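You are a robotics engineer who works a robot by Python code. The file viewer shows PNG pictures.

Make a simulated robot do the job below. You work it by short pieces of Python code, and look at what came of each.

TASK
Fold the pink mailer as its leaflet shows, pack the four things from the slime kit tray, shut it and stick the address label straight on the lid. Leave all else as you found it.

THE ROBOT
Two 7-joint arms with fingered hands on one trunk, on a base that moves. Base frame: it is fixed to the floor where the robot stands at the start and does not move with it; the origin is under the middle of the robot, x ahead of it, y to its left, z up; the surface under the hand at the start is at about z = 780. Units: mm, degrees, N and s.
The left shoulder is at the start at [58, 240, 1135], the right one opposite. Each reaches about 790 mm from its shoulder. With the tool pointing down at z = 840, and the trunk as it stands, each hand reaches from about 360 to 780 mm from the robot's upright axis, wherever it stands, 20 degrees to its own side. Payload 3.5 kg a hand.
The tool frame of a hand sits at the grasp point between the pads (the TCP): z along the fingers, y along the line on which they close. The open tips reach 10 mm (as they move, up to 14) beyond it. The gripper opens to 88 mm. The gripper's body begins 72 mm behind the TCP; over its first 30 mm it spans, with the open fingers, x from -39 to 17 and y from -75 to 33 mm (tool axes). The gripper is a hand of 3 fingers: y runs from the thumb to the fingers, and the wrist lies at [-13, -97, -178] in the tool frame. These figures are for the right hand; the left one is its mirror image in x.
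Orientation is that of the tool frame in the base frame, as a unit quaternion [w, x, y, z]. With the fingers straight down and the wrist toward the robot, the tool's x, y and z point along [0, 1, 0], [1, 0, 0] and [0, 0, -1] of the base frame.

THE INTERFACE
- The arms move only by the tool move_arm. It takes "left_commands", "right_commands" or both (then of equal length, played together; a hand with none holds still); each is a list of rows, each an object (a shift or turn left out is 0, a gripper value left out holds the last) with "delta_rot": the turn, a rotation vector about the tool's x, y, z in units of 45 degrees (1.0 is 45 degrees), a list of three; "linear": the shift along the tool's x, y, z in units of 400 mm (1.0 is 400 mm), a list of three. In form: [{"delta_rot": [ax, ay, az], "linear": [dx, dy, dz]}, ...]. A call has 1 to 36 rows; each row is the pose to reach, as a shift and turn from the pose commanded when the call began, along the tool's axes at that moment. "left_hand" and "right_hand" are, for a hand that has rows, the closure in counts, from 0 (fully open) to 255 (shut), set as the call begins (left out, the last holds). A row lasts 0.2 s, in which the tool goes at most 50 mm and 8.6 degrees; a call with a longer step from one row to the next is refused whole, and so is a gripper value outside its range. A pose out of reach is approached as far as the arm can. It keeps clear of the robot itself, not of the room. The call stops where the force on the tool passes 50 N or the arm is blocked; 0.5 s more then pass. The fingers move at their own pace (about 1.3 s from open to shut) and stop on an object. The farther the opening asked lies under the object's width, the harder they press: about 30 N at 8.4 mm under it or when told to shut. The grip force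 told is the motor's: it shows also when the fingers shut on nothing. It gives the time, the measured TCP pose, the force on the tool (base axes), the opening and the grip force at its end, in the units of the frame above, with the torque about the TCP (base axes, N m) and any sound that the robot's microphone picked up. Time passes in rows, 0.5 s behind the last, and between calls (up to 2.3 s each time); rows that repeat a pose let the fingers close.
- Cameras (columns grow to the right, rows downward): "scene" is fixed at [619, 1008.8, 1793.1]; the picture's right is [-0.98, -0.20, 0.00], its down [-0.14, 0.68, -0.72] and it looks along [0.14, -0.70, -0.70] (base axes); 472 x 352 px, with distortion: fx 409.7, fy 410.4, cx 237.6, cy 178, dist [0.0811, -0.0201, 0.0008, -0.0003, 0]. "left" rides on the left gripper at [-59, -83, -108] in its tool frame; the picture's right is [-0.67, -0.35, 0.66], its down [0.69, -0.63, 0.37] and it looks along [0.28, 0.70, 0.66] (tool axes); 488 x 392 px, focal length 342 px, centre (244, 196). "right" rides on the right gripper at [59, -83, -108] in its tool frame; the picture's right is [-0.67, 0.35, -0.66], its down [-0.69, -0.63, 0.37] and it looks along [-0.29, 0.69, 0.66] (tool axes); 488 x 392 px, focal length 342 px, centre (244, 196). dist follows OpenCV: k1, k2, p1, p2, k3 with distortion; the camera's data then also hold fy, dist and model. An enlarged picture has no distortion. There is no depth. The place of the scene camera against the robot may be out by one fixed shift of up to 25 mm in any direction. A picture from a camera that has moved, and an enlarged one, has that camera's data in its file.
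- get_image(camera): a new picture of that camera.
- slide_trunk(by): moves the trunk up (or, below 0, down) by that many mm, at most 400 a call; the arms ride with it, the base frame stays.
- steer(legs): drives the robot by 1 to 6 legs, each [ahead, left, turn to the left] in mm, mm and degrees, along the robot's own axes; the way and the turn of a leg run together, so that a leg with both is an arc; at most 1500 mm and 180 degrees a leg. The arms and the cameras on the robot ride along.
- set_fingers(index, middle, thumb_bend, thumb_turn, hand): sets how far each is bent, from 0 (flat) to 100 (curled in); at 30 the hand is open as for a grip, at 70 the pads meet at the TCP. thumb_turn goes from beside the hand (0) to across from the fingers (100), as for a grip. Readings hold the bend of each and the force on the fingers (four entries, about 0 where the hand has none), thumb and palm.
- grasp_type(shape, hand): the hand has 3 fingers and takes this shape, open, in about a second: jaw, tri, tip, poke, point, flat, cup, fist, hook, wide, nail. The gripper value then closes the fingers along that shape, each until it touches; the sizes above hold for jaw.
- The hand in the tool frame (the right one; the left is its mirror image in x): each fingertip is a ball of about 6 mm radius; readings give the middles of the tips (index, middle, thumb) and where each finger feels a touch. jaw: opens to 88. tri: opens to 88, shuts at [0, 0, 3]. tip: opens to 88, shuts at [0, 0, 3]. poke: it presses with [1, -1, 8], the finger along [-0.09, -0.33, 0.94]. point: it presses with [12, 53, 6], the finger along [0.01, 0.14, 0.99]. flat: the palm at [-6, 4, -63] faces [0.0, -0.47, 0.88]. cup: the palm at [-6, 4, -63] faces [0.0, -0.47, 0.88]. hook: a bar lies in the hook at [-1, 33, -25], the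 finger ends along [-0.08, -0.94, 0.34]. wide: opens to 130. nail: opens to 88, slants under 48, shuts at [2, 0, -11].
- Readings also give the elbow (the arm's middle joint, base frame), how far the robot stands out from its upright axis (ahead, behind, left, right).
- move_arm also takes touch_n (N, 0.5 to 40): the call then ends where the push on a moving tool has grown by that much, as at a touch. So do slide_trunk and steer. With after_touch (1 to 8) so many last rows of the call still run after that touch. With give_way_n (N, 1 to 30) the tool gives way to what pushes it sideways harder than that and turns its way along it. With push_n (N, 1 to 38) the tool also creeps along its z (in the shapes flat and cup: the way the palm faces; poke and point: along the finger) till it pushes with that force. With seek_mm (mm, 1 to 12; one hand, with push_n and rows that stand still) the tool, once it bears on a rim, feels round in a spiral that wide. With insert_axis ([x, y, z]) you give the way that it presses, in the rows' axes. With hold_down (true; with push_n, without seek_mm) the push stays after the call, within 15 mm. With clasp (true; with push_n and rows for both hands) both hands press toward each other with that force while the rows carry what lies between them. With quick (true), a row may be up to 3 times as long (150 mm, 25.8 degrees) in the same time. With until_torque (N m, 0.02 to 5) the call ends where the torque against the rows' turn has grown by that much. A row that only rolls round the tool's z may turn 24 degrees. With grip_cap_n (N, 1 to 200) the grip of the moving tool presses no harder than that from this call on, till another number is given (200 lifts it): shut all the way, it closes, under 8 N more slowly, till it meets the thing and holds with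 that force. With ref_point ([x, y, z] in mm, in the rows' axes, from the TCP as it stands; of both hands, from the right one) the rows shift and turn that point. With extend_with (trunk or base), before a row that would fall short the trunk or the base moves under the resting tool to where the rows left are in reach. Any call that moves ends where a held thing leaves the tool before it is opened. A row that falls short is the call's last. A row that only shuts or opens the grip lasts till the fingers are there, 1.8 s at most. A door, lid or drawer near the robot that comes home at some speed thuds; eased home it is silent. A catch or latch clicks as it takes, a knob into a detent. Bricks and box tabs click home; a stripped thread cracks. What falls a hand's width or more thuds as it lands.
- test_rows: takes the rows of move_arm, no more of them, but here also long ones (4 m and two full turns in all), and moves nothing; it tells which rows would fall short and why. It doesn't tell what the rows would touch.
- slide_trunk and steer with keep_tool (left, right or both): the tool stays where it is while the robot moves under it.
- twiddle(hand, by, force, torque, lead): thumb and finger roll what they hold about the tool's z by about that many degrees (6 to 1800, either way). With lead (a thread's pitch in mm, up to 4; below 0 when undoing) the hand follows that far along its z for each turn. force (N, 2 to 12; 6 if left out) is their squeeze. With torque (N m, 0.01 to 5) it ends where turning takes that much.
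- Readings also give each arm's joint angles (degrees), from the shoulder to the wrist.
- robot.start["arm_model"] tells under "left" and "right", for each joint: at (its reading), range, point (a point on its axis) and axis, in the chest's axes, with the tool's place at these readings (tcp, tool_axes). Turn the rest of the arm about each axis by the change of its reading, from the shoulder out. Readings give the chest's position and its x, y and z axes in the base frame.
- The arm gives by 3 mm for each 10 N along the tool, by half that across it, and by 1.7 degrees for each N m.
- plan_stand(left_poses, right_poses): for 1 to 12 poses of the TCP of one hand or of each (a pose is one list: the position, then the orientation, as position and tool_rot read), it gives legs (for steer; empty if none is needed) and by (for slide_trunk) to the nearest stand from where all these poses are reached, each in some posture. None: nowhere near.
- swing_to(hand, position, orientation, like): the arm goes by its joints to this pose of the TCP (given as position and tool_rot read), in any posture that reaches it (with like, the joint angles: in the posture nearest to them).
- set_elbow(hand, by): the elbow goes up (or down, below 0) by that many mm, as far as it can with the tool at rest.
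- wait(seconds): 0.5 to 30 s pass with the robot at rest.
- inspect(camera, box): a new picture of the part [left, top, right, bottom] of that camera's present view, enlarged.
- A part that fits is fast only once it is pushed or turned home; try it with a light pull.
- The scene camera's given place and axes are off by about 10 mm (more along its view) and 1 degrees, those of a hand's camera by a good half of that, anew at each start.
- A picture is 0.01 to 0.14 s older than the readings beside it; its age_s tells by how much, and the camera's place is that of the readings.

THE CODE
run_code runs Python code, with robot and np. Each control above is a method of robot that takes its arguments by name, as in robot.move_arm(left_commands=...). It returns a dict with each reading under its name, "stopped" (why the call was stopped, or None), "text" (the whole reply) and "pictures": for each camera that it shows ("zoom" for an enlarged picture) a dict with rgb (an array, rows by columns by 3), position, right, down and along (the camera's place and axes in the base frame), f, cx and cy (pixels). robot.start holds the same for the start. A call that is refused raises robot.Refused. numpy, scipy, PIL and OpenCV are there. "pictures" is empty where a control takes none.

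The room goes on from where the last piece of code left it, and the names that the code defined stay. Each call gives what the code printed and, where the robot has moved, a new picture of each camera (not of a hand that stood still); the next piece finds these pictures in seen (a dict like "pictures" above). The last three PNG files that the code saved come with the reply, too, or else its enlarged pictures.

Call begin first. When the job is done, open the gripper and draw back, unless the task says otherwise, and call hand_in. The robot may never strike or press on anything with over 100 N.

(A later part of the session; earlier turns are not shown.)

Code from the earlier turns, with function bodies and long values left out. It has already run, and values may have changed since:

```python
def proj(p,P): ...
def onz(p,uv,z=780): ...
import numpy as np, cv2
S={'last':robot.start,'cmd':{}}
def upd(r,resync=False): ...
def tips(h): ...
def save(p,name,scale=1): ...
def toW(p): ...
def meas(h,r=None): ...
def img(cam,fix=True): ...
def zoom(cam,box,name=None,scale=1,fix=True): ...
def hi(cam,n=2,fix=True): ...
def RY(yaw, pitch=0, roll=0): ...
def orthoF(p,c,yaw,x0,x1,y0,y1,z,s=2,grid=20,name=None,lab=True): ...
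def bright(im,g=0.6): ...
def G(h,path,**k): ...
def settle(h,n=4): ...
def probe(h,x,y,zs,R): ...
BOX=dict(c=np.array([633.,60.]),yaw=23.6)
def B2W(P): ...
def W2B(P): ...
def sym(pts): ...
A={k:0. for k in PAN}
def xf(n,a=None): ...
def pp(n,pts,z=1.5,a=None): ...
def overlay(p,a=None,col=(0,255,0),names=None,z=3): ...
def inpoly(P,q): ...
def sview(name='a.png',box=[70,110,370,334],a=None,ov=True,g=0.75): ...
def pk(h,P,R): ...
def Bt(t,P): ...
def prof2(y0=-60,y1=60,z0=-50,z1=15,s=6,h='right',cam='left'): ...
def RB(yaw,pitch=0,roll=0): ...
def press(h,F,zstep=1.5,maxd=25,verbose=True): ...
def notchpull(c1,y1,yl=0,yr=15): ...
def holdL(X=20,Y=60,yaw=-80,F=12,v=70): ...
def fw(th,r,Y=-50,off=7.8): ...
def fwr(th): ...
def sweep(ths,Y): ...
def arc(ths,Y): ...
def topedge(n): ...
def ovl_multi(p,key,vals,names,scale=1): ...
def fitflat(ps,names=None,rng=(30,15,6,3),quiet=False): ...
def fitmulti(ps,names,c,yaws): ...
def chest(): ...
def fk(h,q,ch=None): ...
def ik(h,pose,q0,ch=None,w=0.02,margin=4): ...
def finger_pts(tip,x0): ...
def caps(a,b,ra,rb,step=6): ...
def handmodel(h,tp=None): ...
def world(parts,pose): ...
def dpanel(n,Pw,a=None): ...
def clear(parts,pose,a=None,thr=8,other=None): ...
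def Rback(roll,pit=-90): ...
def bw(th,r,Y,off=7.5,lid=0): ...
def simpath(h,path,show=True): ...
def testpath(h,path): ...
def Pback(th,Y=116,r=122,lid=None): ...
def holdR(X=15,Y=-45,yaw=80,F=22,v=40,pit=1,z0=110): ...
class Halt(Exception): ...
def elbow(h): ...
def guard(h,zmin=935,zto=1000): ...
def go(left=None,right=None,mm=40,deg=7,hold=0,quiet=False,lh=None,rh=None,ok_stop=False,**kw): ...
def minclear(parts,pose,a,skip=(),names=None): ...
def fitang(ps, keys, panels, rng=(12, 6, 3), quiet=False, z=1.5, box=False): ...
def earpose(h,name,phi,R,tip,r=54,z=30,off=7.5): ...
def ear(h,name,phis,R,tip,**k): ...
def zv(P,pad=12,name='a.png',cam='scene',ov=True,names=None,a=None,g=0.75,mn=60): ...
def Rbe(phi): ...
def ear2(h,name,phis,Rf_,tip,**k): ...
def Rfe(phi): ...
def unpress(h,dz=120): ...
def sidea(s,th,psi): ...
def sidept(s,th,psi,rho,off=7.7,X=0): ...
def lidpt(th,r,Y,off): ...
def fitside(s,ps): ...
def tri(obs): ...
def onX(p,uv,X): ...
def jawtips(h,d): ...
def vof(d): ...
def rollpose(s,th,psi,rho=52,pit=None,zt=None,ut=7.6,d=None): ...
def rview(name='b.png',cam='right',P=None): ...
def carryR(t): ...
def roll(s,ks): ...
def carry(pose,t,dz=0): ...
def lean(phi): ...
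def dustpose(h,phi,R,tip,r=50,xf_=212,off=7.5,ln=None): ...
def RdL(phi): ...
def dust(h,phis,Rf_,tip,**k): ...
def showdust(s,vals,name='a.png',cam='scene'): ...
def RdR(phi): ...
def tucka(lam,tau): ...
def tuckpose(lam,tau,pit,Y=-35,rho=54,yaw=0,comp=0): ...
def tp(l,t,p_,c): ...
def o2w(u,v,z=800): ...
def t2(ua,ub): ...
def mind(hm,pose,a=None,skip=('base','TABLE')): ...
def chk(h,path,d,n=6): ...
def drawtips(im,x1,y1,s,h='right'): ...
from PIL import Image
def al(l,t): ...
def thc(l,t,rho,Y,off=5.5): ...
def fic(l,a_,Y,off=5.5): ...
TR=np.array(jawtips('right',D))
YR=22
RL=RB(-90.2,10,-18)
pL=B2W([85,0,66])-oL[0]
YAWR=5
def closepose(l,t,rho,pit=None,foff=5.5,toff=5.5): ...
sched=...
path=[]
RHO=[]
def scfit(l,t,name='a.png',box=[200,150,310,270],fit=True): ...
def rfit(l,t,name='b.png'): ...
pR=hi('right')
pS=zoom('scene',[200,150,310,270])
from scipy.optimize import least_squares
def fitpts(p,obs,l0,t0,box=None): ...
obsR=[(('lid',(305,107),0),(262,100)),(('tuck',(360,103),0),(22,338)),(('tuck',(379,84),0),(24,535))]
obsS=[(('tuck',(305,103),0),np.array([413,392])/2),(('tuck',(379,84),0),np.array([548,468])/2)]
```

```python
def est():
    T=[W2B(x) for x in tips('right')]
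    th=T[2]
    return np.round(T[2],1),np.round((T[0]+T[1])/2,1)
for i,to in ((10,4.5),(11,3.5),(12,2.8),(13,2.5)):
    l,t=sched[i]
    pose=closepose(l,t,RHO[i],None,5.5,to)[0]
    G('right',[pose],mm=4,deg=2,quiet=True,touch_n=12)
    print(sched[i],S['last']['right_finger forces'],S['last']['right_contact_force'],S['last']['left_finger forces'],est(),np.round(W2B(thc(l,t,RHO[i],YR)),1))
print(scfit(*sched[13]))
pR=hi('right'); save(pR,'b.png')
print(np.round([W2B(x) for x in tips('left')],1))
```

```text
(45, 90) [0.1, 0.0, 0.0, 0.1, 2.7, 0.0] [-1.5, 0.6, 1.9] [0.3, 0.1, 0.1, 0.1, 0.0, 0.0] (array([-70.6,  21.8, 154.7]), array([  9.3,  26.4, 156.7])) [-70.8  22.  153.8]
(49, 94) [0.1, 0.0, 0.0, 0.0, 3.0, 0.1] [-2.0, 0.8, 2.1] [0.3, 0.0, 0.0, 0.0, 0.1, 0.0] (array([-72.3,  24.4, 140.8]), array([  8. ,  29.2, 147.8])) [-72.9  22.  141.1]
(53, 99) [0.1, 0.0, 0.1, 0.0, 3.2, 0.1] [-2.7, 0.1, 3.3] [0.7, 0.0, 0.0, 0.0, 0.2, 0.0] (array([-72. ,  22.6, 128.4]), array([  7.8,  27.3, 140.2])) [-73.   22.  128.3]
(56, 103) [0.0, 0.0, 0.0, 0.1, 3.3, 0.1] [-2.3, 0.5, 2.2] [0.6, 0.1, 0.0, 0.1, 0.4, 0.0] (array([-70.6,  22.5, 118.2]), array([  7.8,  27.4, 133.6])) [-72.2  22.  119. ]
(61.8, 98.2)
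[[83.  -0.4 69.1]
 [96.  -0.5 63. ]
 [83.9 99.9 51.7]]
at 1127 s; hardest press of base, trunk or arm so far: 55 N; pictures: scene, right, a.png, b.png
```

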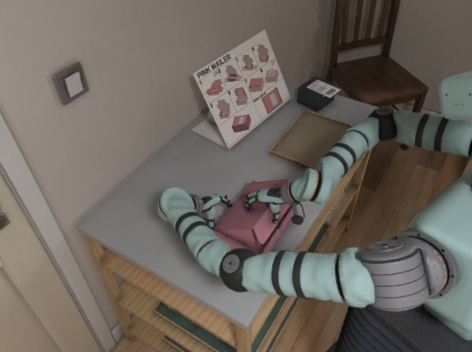

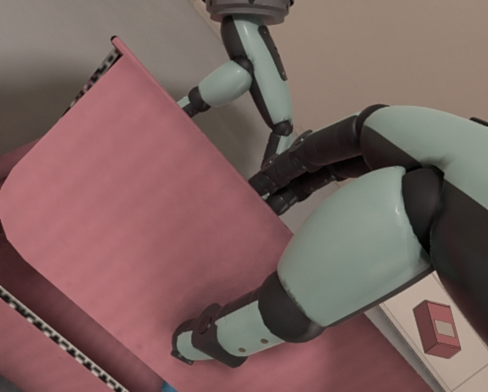

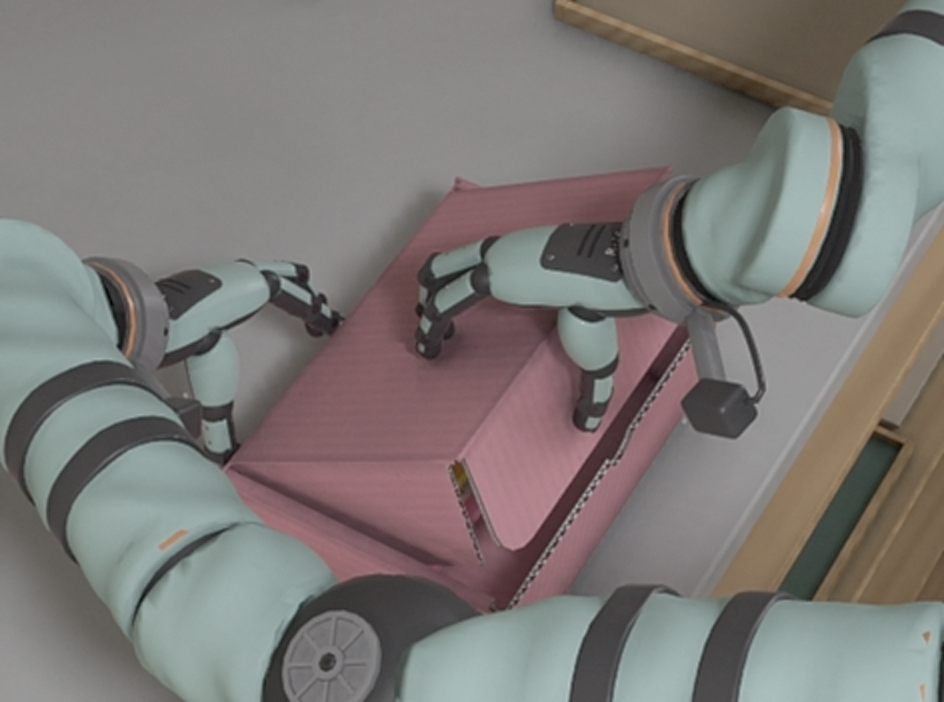

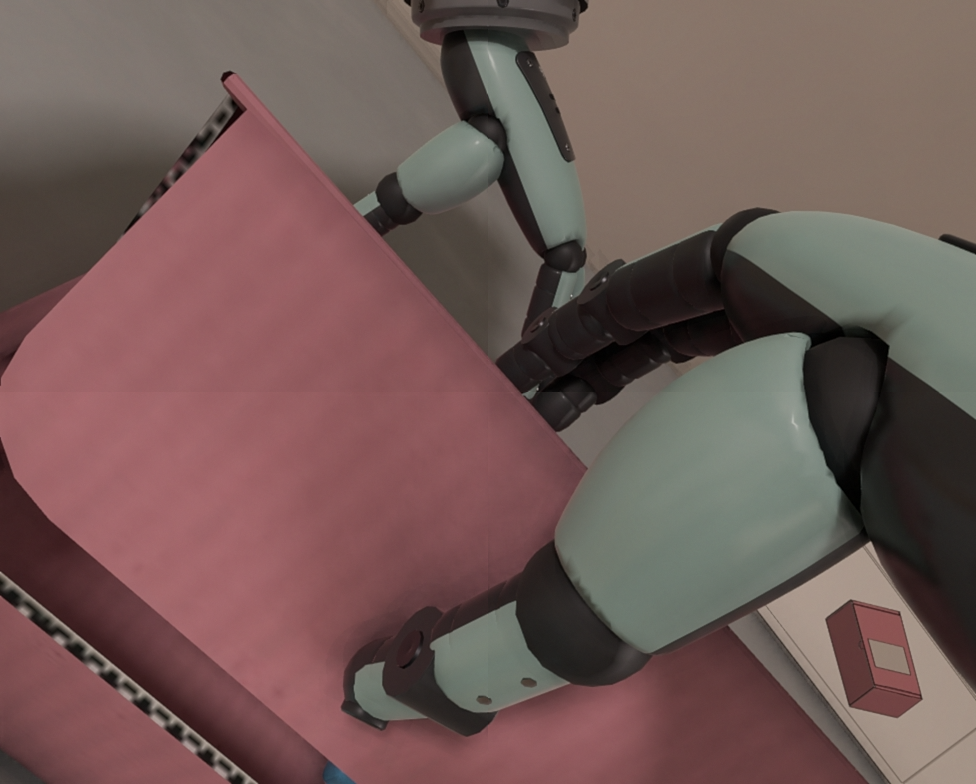

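```python
for z in (92,96,100):
    print(z,[np.round(W2B(onz(pR,uv,780+z)),1) for uv in ((50,520),(322,757))])
print([np.round(W2B(onz(pR,uv,780+79.5)),1) for uv in ((0,570),(255,780))])
for l,t,to in ((59,103,3.0),(61,103,3.0),(63,103,3.0),(65,103,3.2)):
    pose=closepose(l,t,RHO[13],None,5.5,to)[0]
    G('right',[pose],mm=3,deg=2,quiet=True,touch_n=6)
    print(l,t,S['last']['right_finger forces'],S['last']['right_contact_force'],S['last']['left_finger forces'],est(),S['last'].get('heard'))
    if max(S['last']['right_finger forces'][:2])>2.5: break
print(scfit(65,103,fit=False))
pR=img('right'); save(pR,'b.png',2)
```

```text
92 [array([-72.6,  78.9,  92. ]), array([-72.8,  12.1,  92. ])]
96 [array([-74.7,  78.6,  96. ]), array([-74.8,  13.9,  96. ])]
100 [array([-76.8,  78.3, 100. ]), array([-76.9,  15.8, 100. ])]
[array([-78.4,  78.4,  79.5]), array([-78. ,  16.9,  79.5])]
59 103 [0.3, 0.1, 0.1, 0.1, 2.5, 0.0] [-0.7, 0.6, 2.7] [0.7, 0.0, 0.1, 0.0, 0.9, 0.1] (array([-71.6,  21.5, 110.5]), array([  5.4,  26.7, 130.2])) None
61 103 [0.0, 0.0, 0.0, 0.0, 2.2, 0.0] [-1.7, 1.5, 1.0] [1.2, 0.0, 0.0, 0.0, 1.0, 0.1] (array([-73.2,  22.1, 106.2]), array([  3.9,  27.5, 129.2])) None
63 103 [0.3, 0.1, 0.0, 0.1, 2.5, 0.0] [-1.9, 0.6, 1.4] [1.4, 0.0, 0.1, 0.0, 1.0, 0.0] (array([-74.1,  23.9, 100. ]), array([  3. ,  28.2, 125. ])) None
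65 103 [0.1, 0.3, 0.0, 0.0, 2.0, 0.0] [-1.0, 0.9, 1.8] [1.6, 0.0, 0.1, 0.1, 0.8, 0.1] (array([-76.7,  23.1,  95.1]), array([ -0.5,  27.8, 122.8])) None
(65.0, 103.0)
at 1132 s; hardest press of base, trunk or arm so far: 55 N; pictures: scene, right, left, a.png, b.png
```

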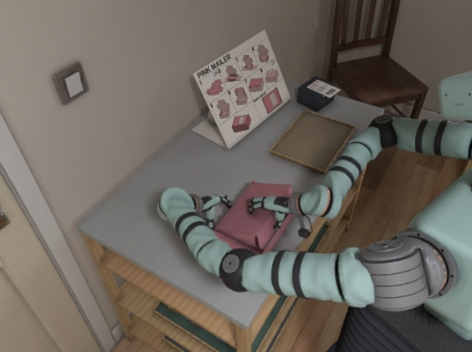

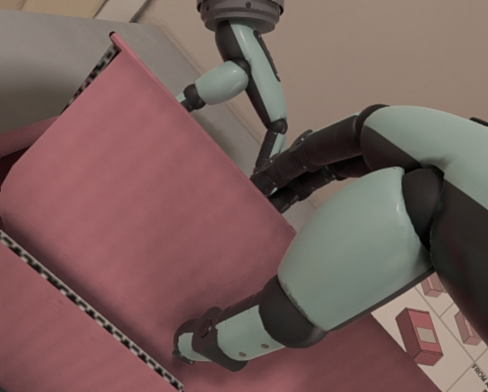

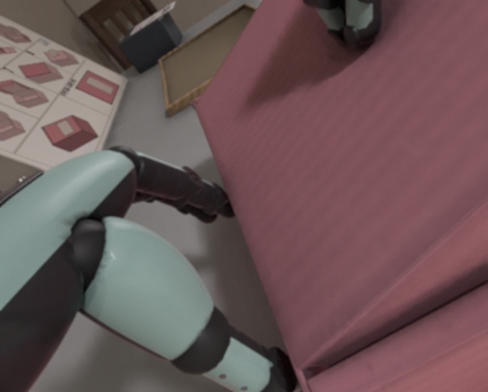

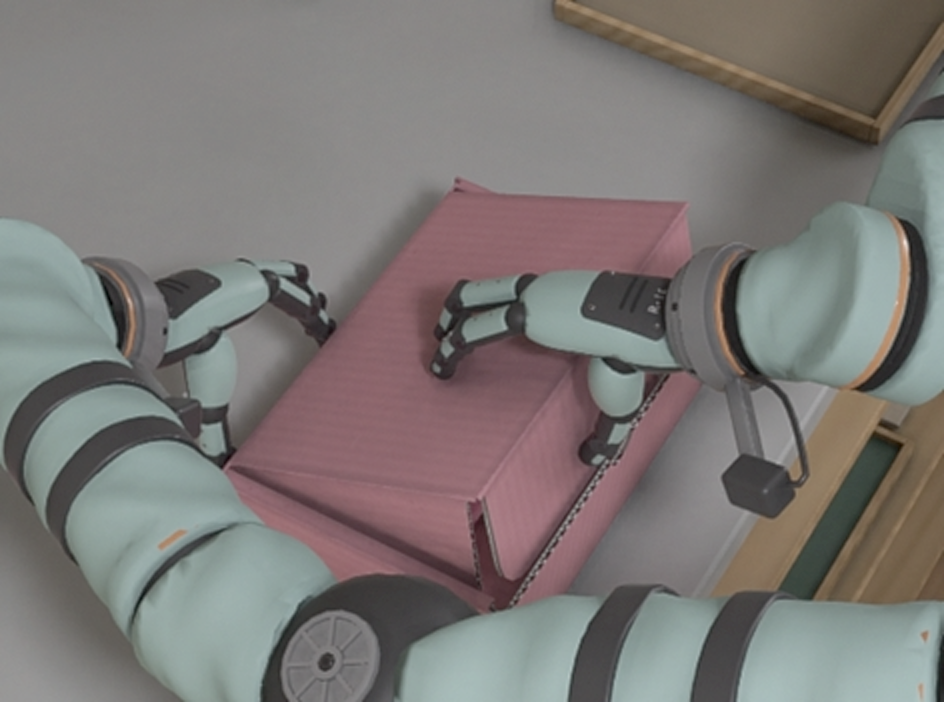

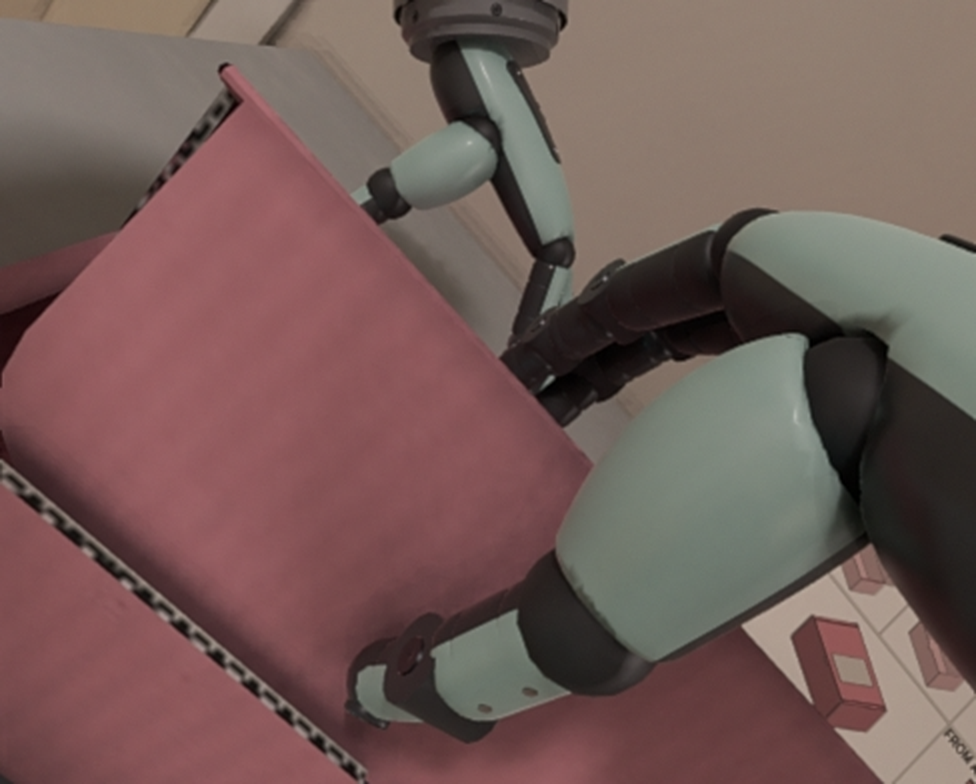

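```python
pose,a0_,p0_,_=closepose(66.5,103,RHO[13],None,5.5,3.5); print(a0_,p0_)
G('right',[pose],mm=3,deg=2,quiet=True,touch_n=6)
print(S['last']['right_finger forces'],est())
FM=(TR[0]+TR[1])/2
def lidpose(l,a_,pit,off=5.5,Y=27):
    R=RB(YAWR,pit); return (fic(l,a_,Y,off)-R@FM,R)
for l,pit in ((67.5,16),(69,9),(71,2),(74,-4),(78,-8),(82,-10)):
    pose=lidpose(l,a0_-1,pit)
    G('right',[pose],mm=4,deg=2,quiet=True,touch_n=10)
    print(l,pit,S['last']['right_finger forces'],S['last']['right_contact_force'],S['last']['left_finger forces'],est(),S['last'].get('heard'))
    if sum(S['last']['right_finger forces'][:2])>9: break
print(scfit(l,97,fit=False))
pR=img('right'); save(pR,'b.png',2)
```

```text
62.7 22.0796295536798
[0.2, 0.0, 0.1, 0.1, 1.9, 0.0] (array([-77. ,  22.5,  91.7]), array([ -1.8,  27.4, 121.4]))
67.5 16 [2.6, 1.0, 0.0, 0.0, 1.6, 0.0] [0.0, -1.1, 3.5] [1.1, 0.1, 0.0, 0.1, 0.5, 0.1] (array([-77.7,  23.9,  97.6]), array([ -0.3,  28.3, 120.4])) None
  [right off target by 1.4 mm 0.3 deg]
t=1138.3
  r p=[463.4 110.9 895.2] e=[0. 0. 0.] F=[0.4 0.7 0.5] w=65.9 ff=[0.2, 0.1, 0.0, 0.0, 0.0, 0.1]
  hardest press of base, trunk or arm so far: 55 N
  stops so far: 3
  stopped in row 4 (right hand): the held thing left the tool; the commanded pose is now the measured one
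69 9 [0.2, 0.1, 0.0, 0.0, 0.0, 0.1] [0.6, 0.5, 0.5] [0.1, 0.0, 0.0, 0.0, 0.1, 0.0] (array([-82.9,  22.4, 107.5]), array([ -4.1,  27.5, 118.2])) None
71 2 [0.8, 2.0, 0.1, 0.0, 0.0, 0.1] [0.4, -0.1, 2.3] [0.0, 0.1, 0.0, 0.1, 0.0, 0.0] (array([-82.3,  21.5, 113.5]), array([ -2. ,  26.7, 115.5])) None
74 -4 [0.0, 2.6, 0.1, 0.0, 0.0, 0.1] [1.2, 0.8, 2.1] [0.0, 0.0, 0.0, 0.1, 0.0, 0.0] (array([-84.5,  22.1, 116.7]), array([ -4.7,  27.3, 109.9])) None
78 -8 [0.0, 3.0, 0.0, 0.0, 0.1, 0.1] [1.5, 0.7, 2.7] [0.0, 0.0, 0.0, 0.0, 0.0, 0.1] (array([-86.1,  22.7, 116.7]), array([ -7.6,  27.8, 104.9])) None
82 -10 [0.0, 2.3, 0.0, 0.0, 0.0, 0.0] [-0.8, 0.2, 2.4] [0.1, 0.0, 0.1, 0.0, 0.0, 0.1] (array([-85.1,  21.9, 113.4]), array([-7.1, 26.8, 97.7])) None
(82.0, 97.0)
at 1142 s; hardest press of base, trunk or arm so far: 55 N; pictures: scene, right, left, a.png, b.png
```

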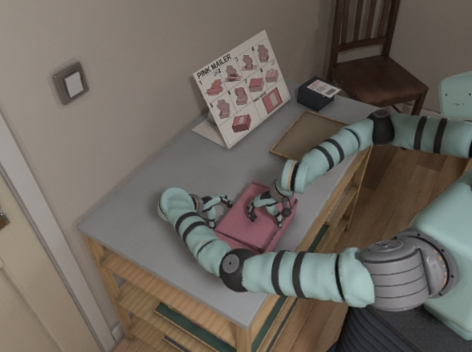

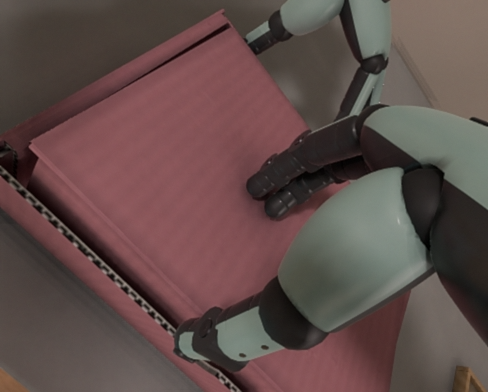

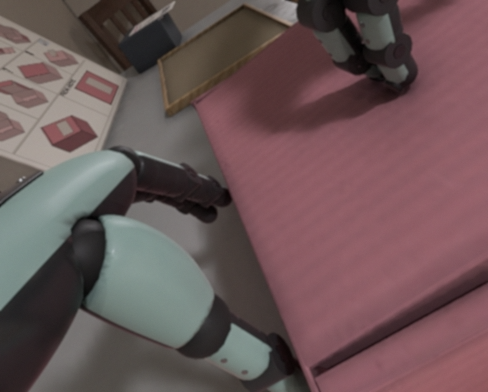

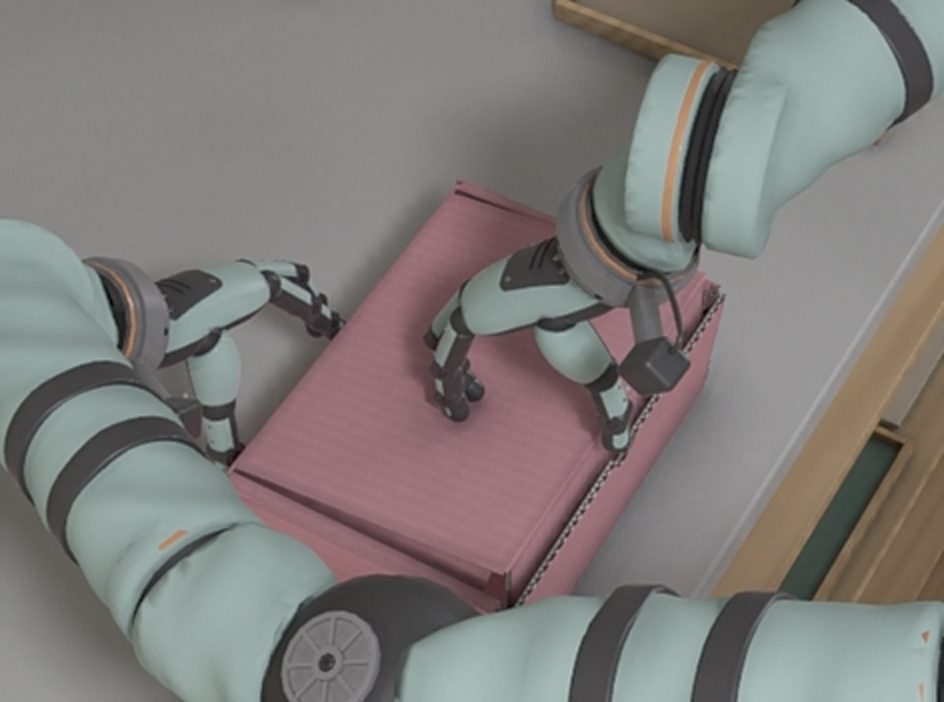

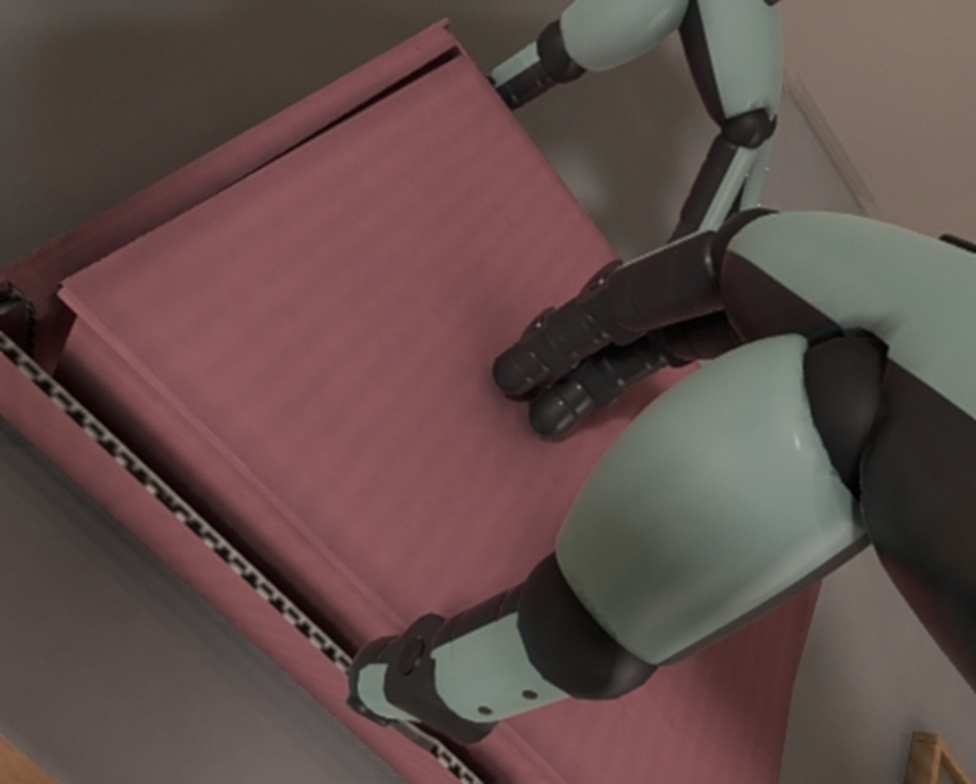

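```python
for l in (85,87,88.5,90,91,92,93,94):
    pose=lidpose(l,a0_-3,-10)
    G('right',[pose],mm=2.5,deg=2,quiet=True,touch_n=10,ok_stop=True)
    ff=S['last']['right_finger forces']
    print(l,ff,S['last']['right_contact_force'],S['last']['left_finger forces'],est(),S['last'].get('heard'),S['last']['stopped'])
    if sum(ff[:2])>7: break
print(scfit(l,97,fit=False))
pR=img('right'); save(pR,'b.png',2)
```

```text
85 [0.0, 2.0, 0.0, 0.0, 0.0, 0.1] [-0.4, -1.5, 1.6] [0.1, 0.0, 0.0, 0.0, 0.0, 0.0] (array([-88.4,  22. , 108.5]), array([-10.1,  27.6,  93.8])) None None
87 [0.0, 1.5, 0.0, 0.0, 0.0, 0.0] [0.3, 0.0, 1.9] [0.1, 0.0, 0.0, 0.0, 0.1, 0.0] (array([-88.7,  22.6, 106.6]), array([-9.8, 28.4, 91.8])) None None
88.5 [0.0, 1.4, 0.0, 0.0, 0.0, 0.0] [1.5, -0.6, 1.3] [0.0, 0.0, 0.0, 0.0, 0.0, 0.0] (array([-89.2,  21.7, 103.7]), array([-10.7,  27.2,  89.5])) None None
90 [0.1, 1.6, 0.1, 0.0, 0.1, 0.0] [0.8, -0.2, 1.4] [0.0, 0.0, 0.1, 0.1, 0.0, 0.0] (array([-90. ,  20.6, 102. ]), array([-12.1,  25.9,  86.9])) None None
91 [2.0, 0.5, 0.1, 0.0, 0.1, 0.0] [0.0, -0.3, 2.8] [0.0, 0.0, 0.1, 0.1, 0.0, 0.1] (array([-91.7,  22. ,  98.3]), array([-13.1,  26.1,  83.8])) None None
92 [0.0, 7.7, 0.0, 0.0, 0.0, 0.0] [0.9, -0.9, 6.6] [0.1, 0.0, 0.1, 0.0, 0.0, 0.0] (array([-91.9,  22. ,  98.1]), array([-13.4,  26.7,  83.9])) None None
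(92.0, 97.0)
at 1147 s; hardest press of base, trunk or arm so far: 55 N; pictures: scene, right, a.png, b.png
```

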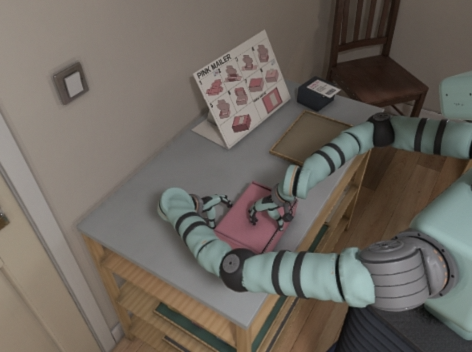

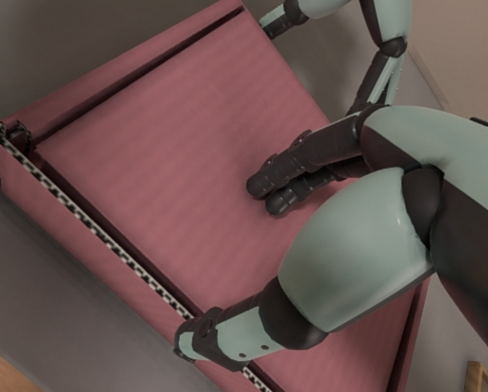

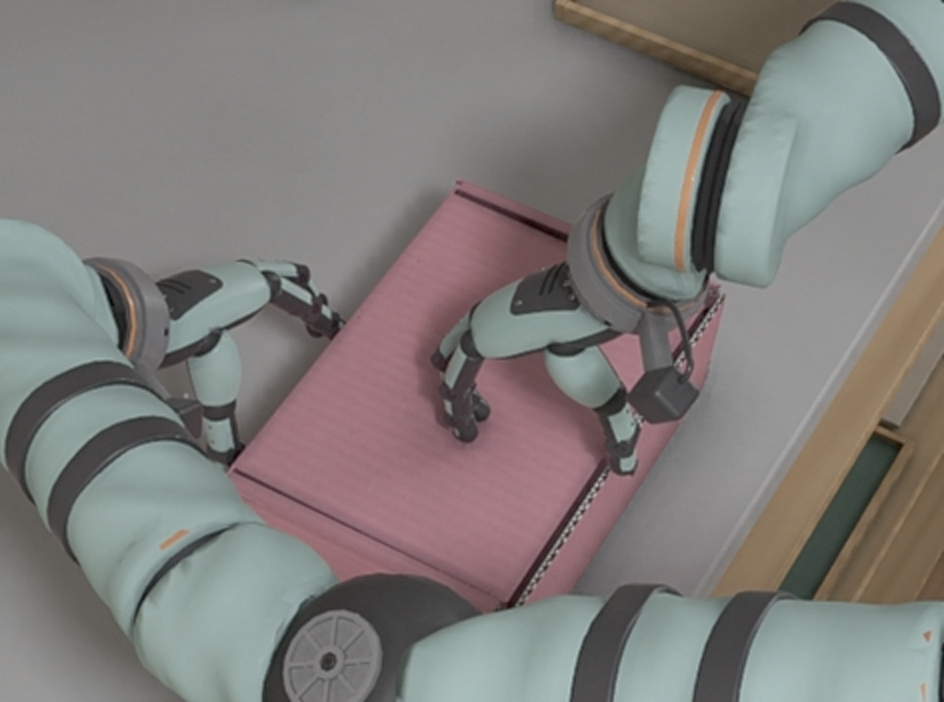

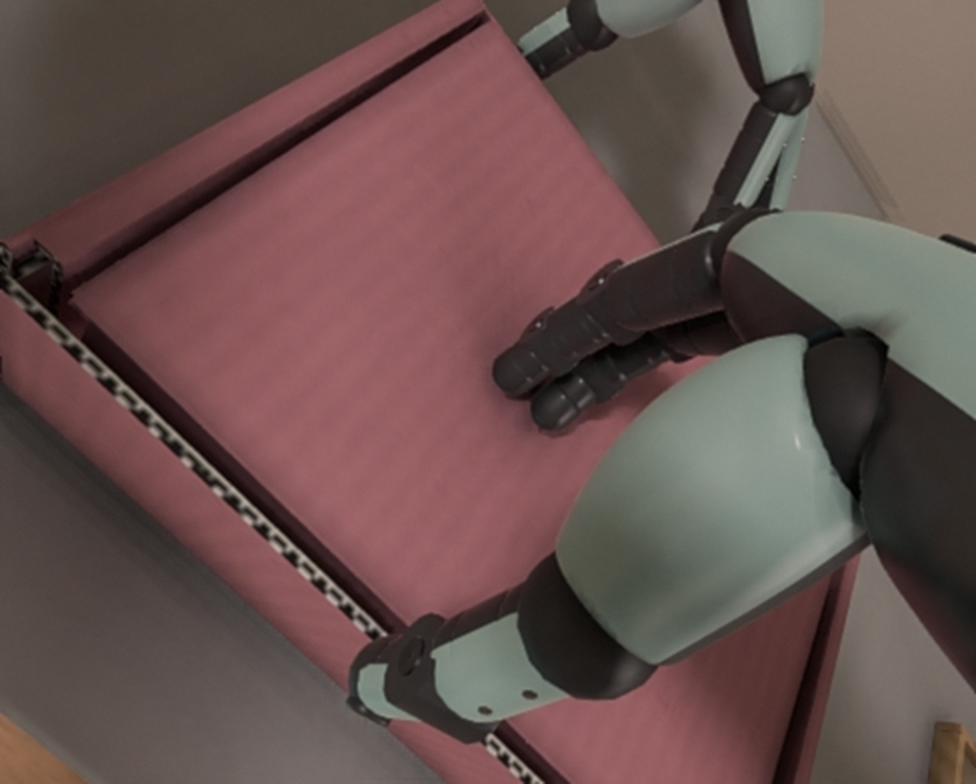

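```python
p,R=S['cmd']['right']
G('right',[(p+[0,0,10],R)],mm=4,quiet=True,ok_stop=True)
print(S['last']['right_finger forces'])
G('right',[(p+[0,-20,70],RB(5,-5))],mm=20,quiet=True,ok_stop=True)
pl=[(pL+[20,0,0],RL),(pL+[35,40,110],RL),(np.array([600,330,1020.]),RB(-65,10,-10)),(np.array([500,420,1020.]),RB(-30,10,0))]
assert testpath('left',pl)
G('left',pl[:1],mm=8,quiet=True)
G('left',pl[1:],mm=30,quiet=True)
A.update(lid=90.5,tuck=90)
sview('a.png',[200,150,310,280],ov=False)
r=upd(robot.wait(seconds=15))
sview('b.png',[200,150,310,280],ov=False)
pR=hi('right'); save(pR,'c.png')
```

```text
[0.0, 0.1, 0.0, 0.1, 0.0, 0.1]
every row is in reach
at 1172 s; hardest press of base, trunk or arm so far: 55 N; pictures: scene, right, left, a.png, b.png, c.png
```

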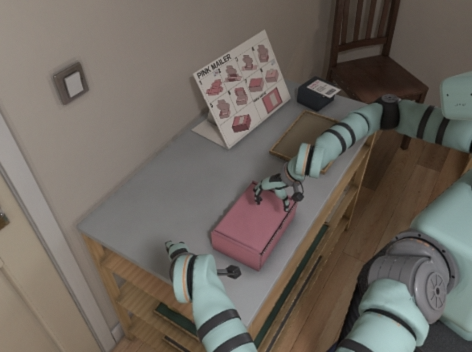

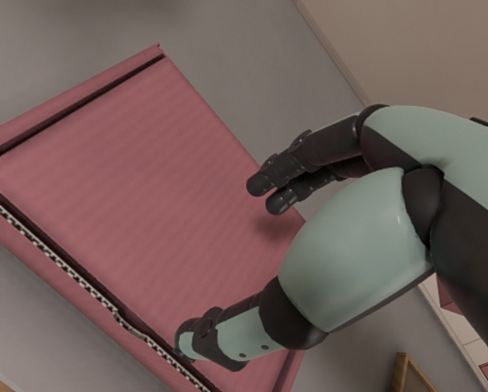

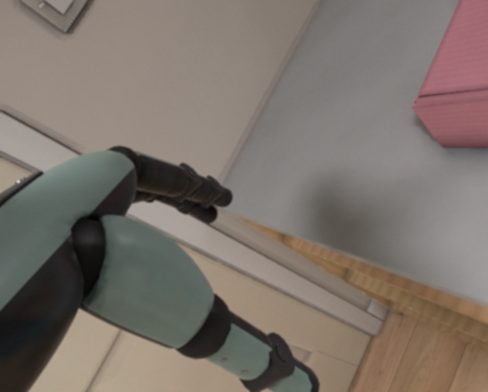

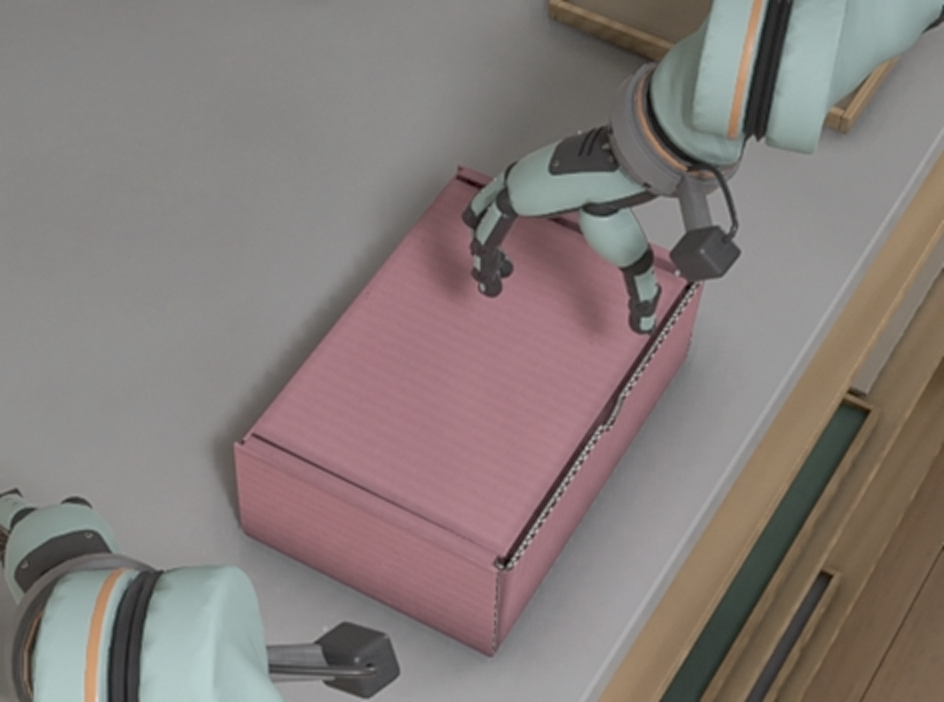

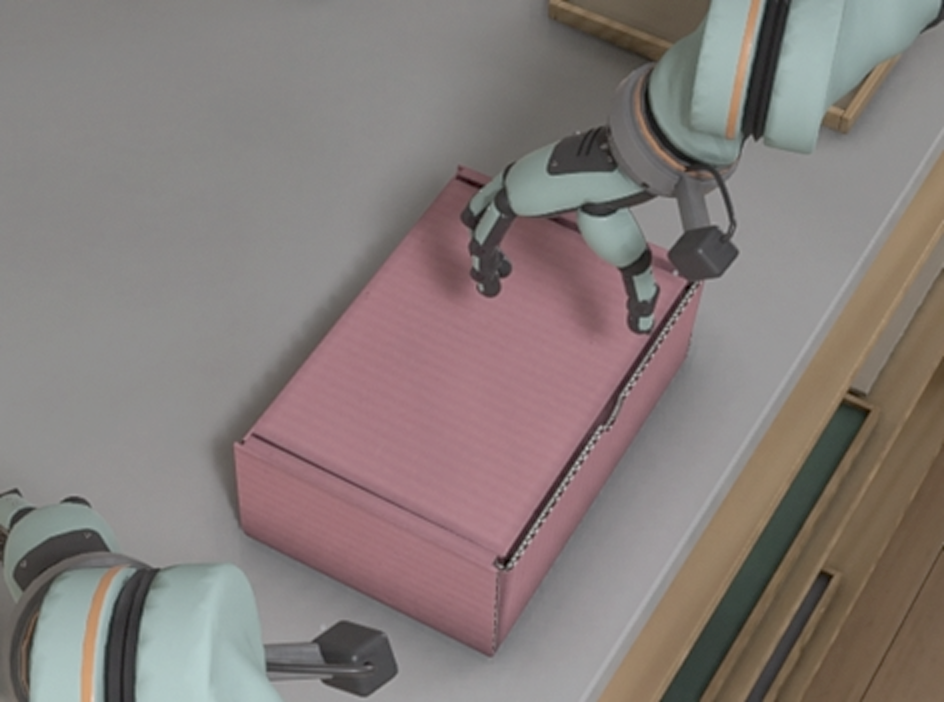

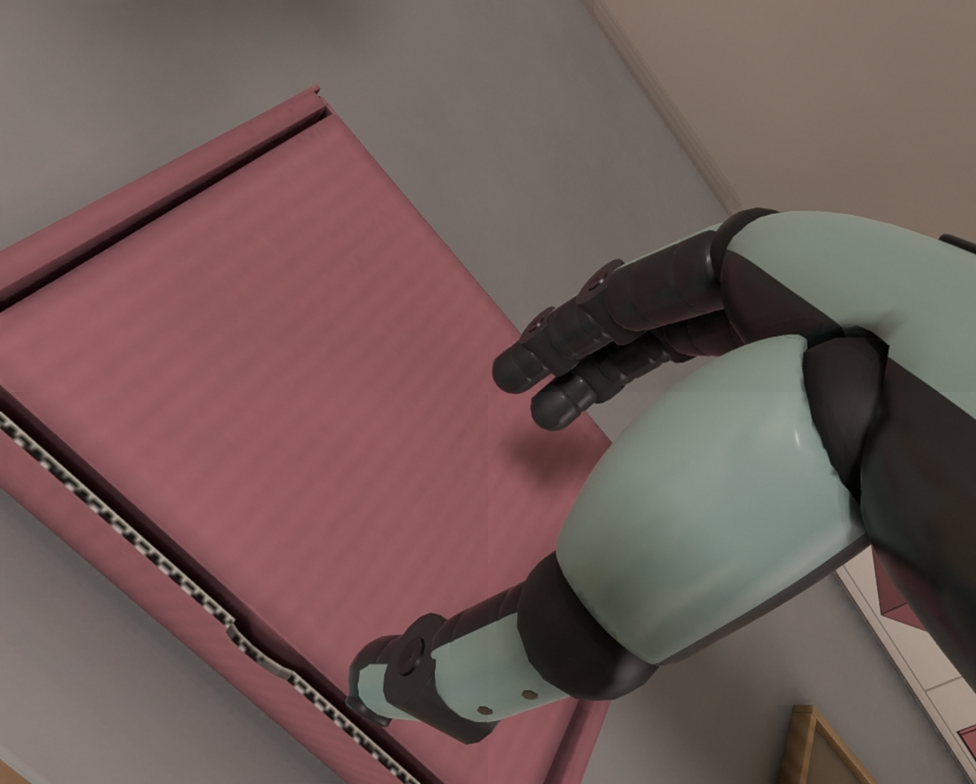

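```python
pr=[(B2W([-30,-70,230]),RB(10,-20))]
assert testpath('right',pr)
G('right',pr,rh=0,hold=2)
pL1=hi('right')
orthoF(pL1,BOX['c'],0,-100,100,-140,140,859,s=3.4,name='a.png')
ps=zoom('scene',[200,170,310,280])
orthoF(ps,BOX['c'],0,-100,100,-140,140,859,s=3.4,name='b.png')
```

```text
every row is in reach
t=1173.7
  r p=[ 478.4   16.7 1008.7] e=[ 0.7  1.3 -1. ] F=[ 0.1 -0.2 -0.2] w=86.9 ff=[0.0, 0.1, 0.0, 0.0, 0.0, 0.0]
  hardest press of base, trunk or arm so far: 55 N
  stops so far: 3
at 1174 s; hardest press of base, trunk or arm so far: 55 N; pictures: scene, right, a.png, b.png
```

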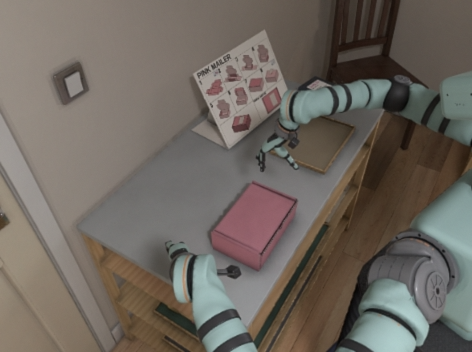

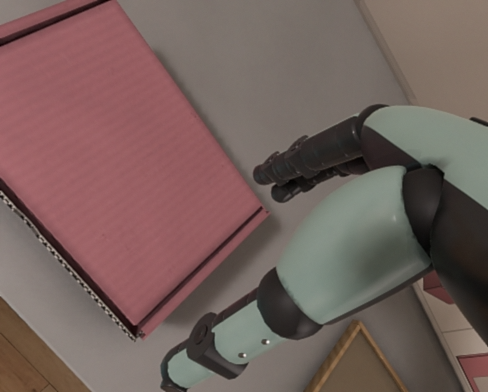

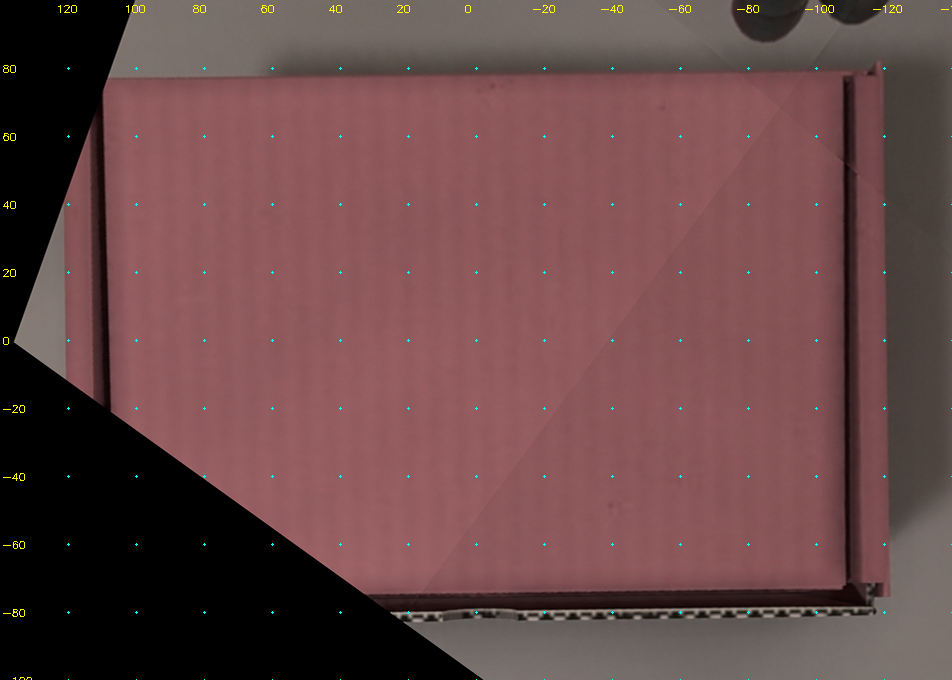

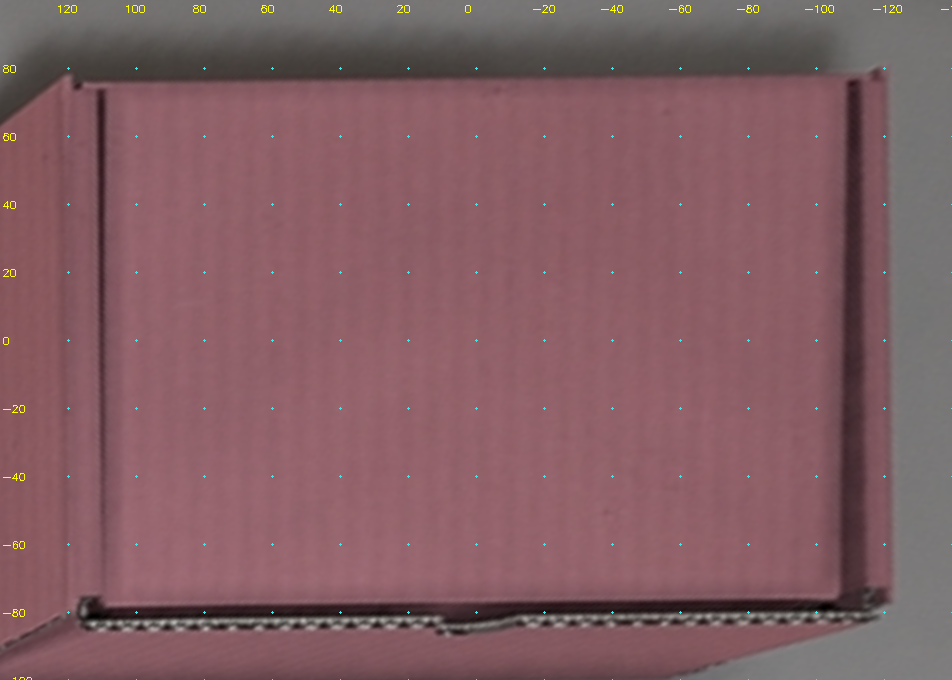

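```python
BOX['c']=np.array([507.5,84.5]); BOX['yaw']=0.55
pr=[(np.array([450,-150,1000.]),RY(0,0))]
assert testpath('right',pr); G('right',pr,quiet=True)
pS=img('scene')
for uv in ((410,146),(400,137),(345,120),(428,100)):
    print(uv,np.round(onz(pS,uv,0)))
ps=zoom('scene',[285,65,360,125]); save(ps,'a.png',2)
sview('b.png',[300,0,472,200],ov=False)
```

```text
every row is in reach
(410, 146) [  271. -1602.     0.]
(400, 137) [  353. -1663.     0.]
(345, 120) [  740. -1658.    -0.]
(428, 100) [  303. -2199.     0.]
at 1175 s; hardest press of base, trunk or arm so far: 55 N; pictures: scene, right, a.png, b.png
```

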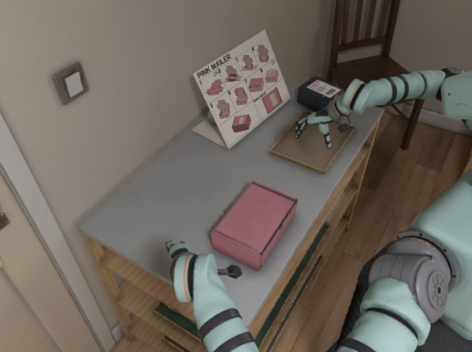

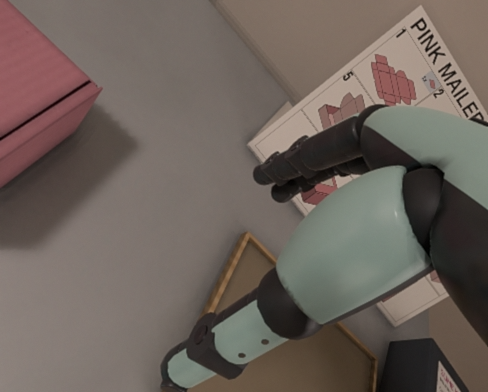

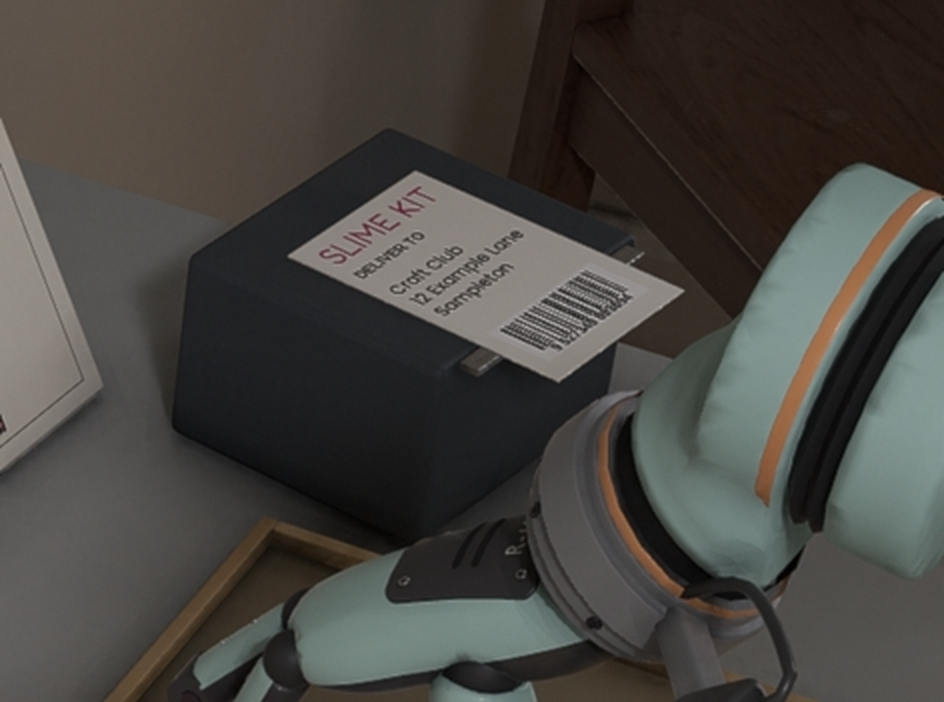

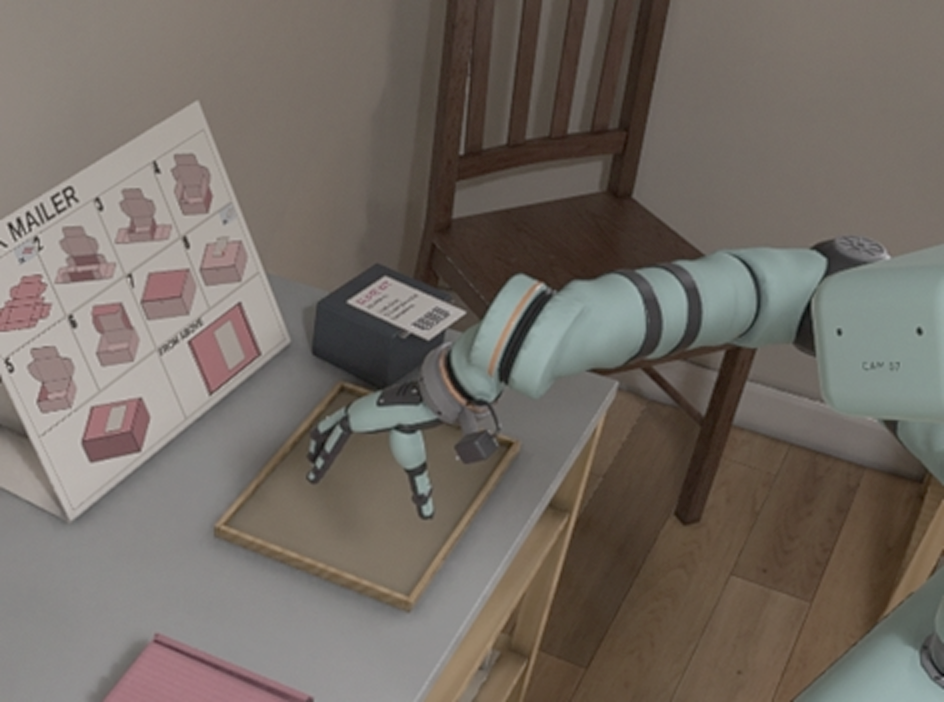

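```python
pl=[(np.array([470,440,1020.]),RY(-30,10))]
G('left',pl,quiet=True)
r=upd(robot.steer(legs=[[-25,0,18]]),True)
print(r['stopped'], toW([*r['robot x, y, heading'][:2],0]), r['robot x, y, heading'][2], meas('right')[0], meas('left')[0])
r=upd(robot.steer(legs=[[0,-500,0]]),True)
print(r['stopped'], toW([*r['robot x, y, heading'][:2],0]), r['robot x, y, heading'][2], meas('right')[0], meas('left')[0])
print(S['last']['right_joint angles'],elbow('right'))
```

```text
None [-48.6 100.    0. ] -19.8 [477.3  12.8 999.8] [ 312.4  580.  1021. ]
None [ -41.3 -396.     0. ] -19.7 [ 478.4 -481.8  999.1] [ 313.7   85.1 1018.3]
[80.3, 54.1, -61.1, 112.4, 84.3, -90.0, 85.8] [ 286.4 -795.2 1151.5]
at 1181 s; hardest press of base, trunk or arm so far: 55 N; pictures: scene, right, left
```

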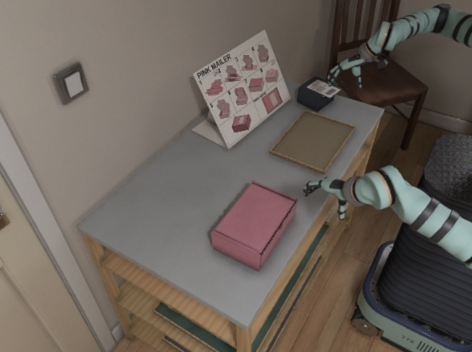

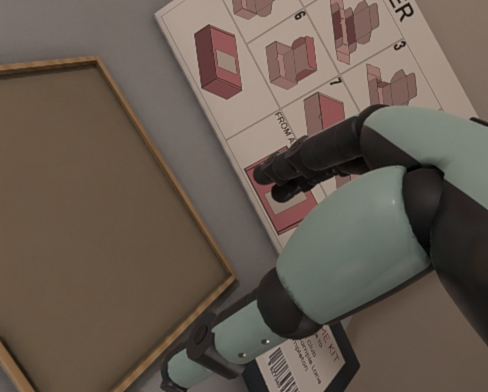

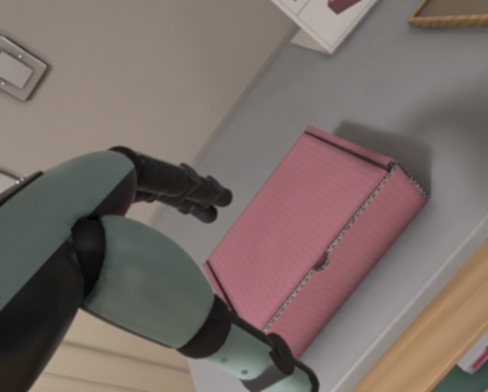

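```python
pr=[(np.array([560,-710,950.]),RY(0,-10))]
assert testpath('right',pr); G('right',pr,hold=2)
q1=hi('right'); save(q1,'a.png')
pr=[(np.array([470,-730,900.]),RY(0,15))]
assert testpath('right',pr); G('right',pr,hold=2)
q2=hi('right'); save(q2,'b.png')
qs=zoom('scene',[285,65,360,125]); save(qs,'c.png',2)
print(elbow('right'))
```

```text
every row is in reach
t=1182.8
  r p=[ 563.9 -711.3  950.1] e=[ 1.9 -0.6  0. ] F=[-0.1 -0.3 -0.1] w=86.9 ff=[0.0, 0.0, 0.0, 0.1, 0.0, 0.0]
  hardest press of base, trunk or arm so far: 55 N
  stops so far: 3
every row is in reach
t=1184.3
  r p=[ 469.8 -729.1  899.5] e=[-0.1  0.6 -0.3] F=[ 0.1 -0.5  0.2] w=86.9 ff=[0.0, 0.0, 0.0, 0.1, 0.0, 0.0]
  hardest press of base, trunk or arm so far: 55 N
  stops so far: 3
[ 119.  -923.6 1133.8]
at 1184 s; hardest press of base, trunk or arm so far: 55 N; pictures: scene, right, a.png, b.png, c.png
```

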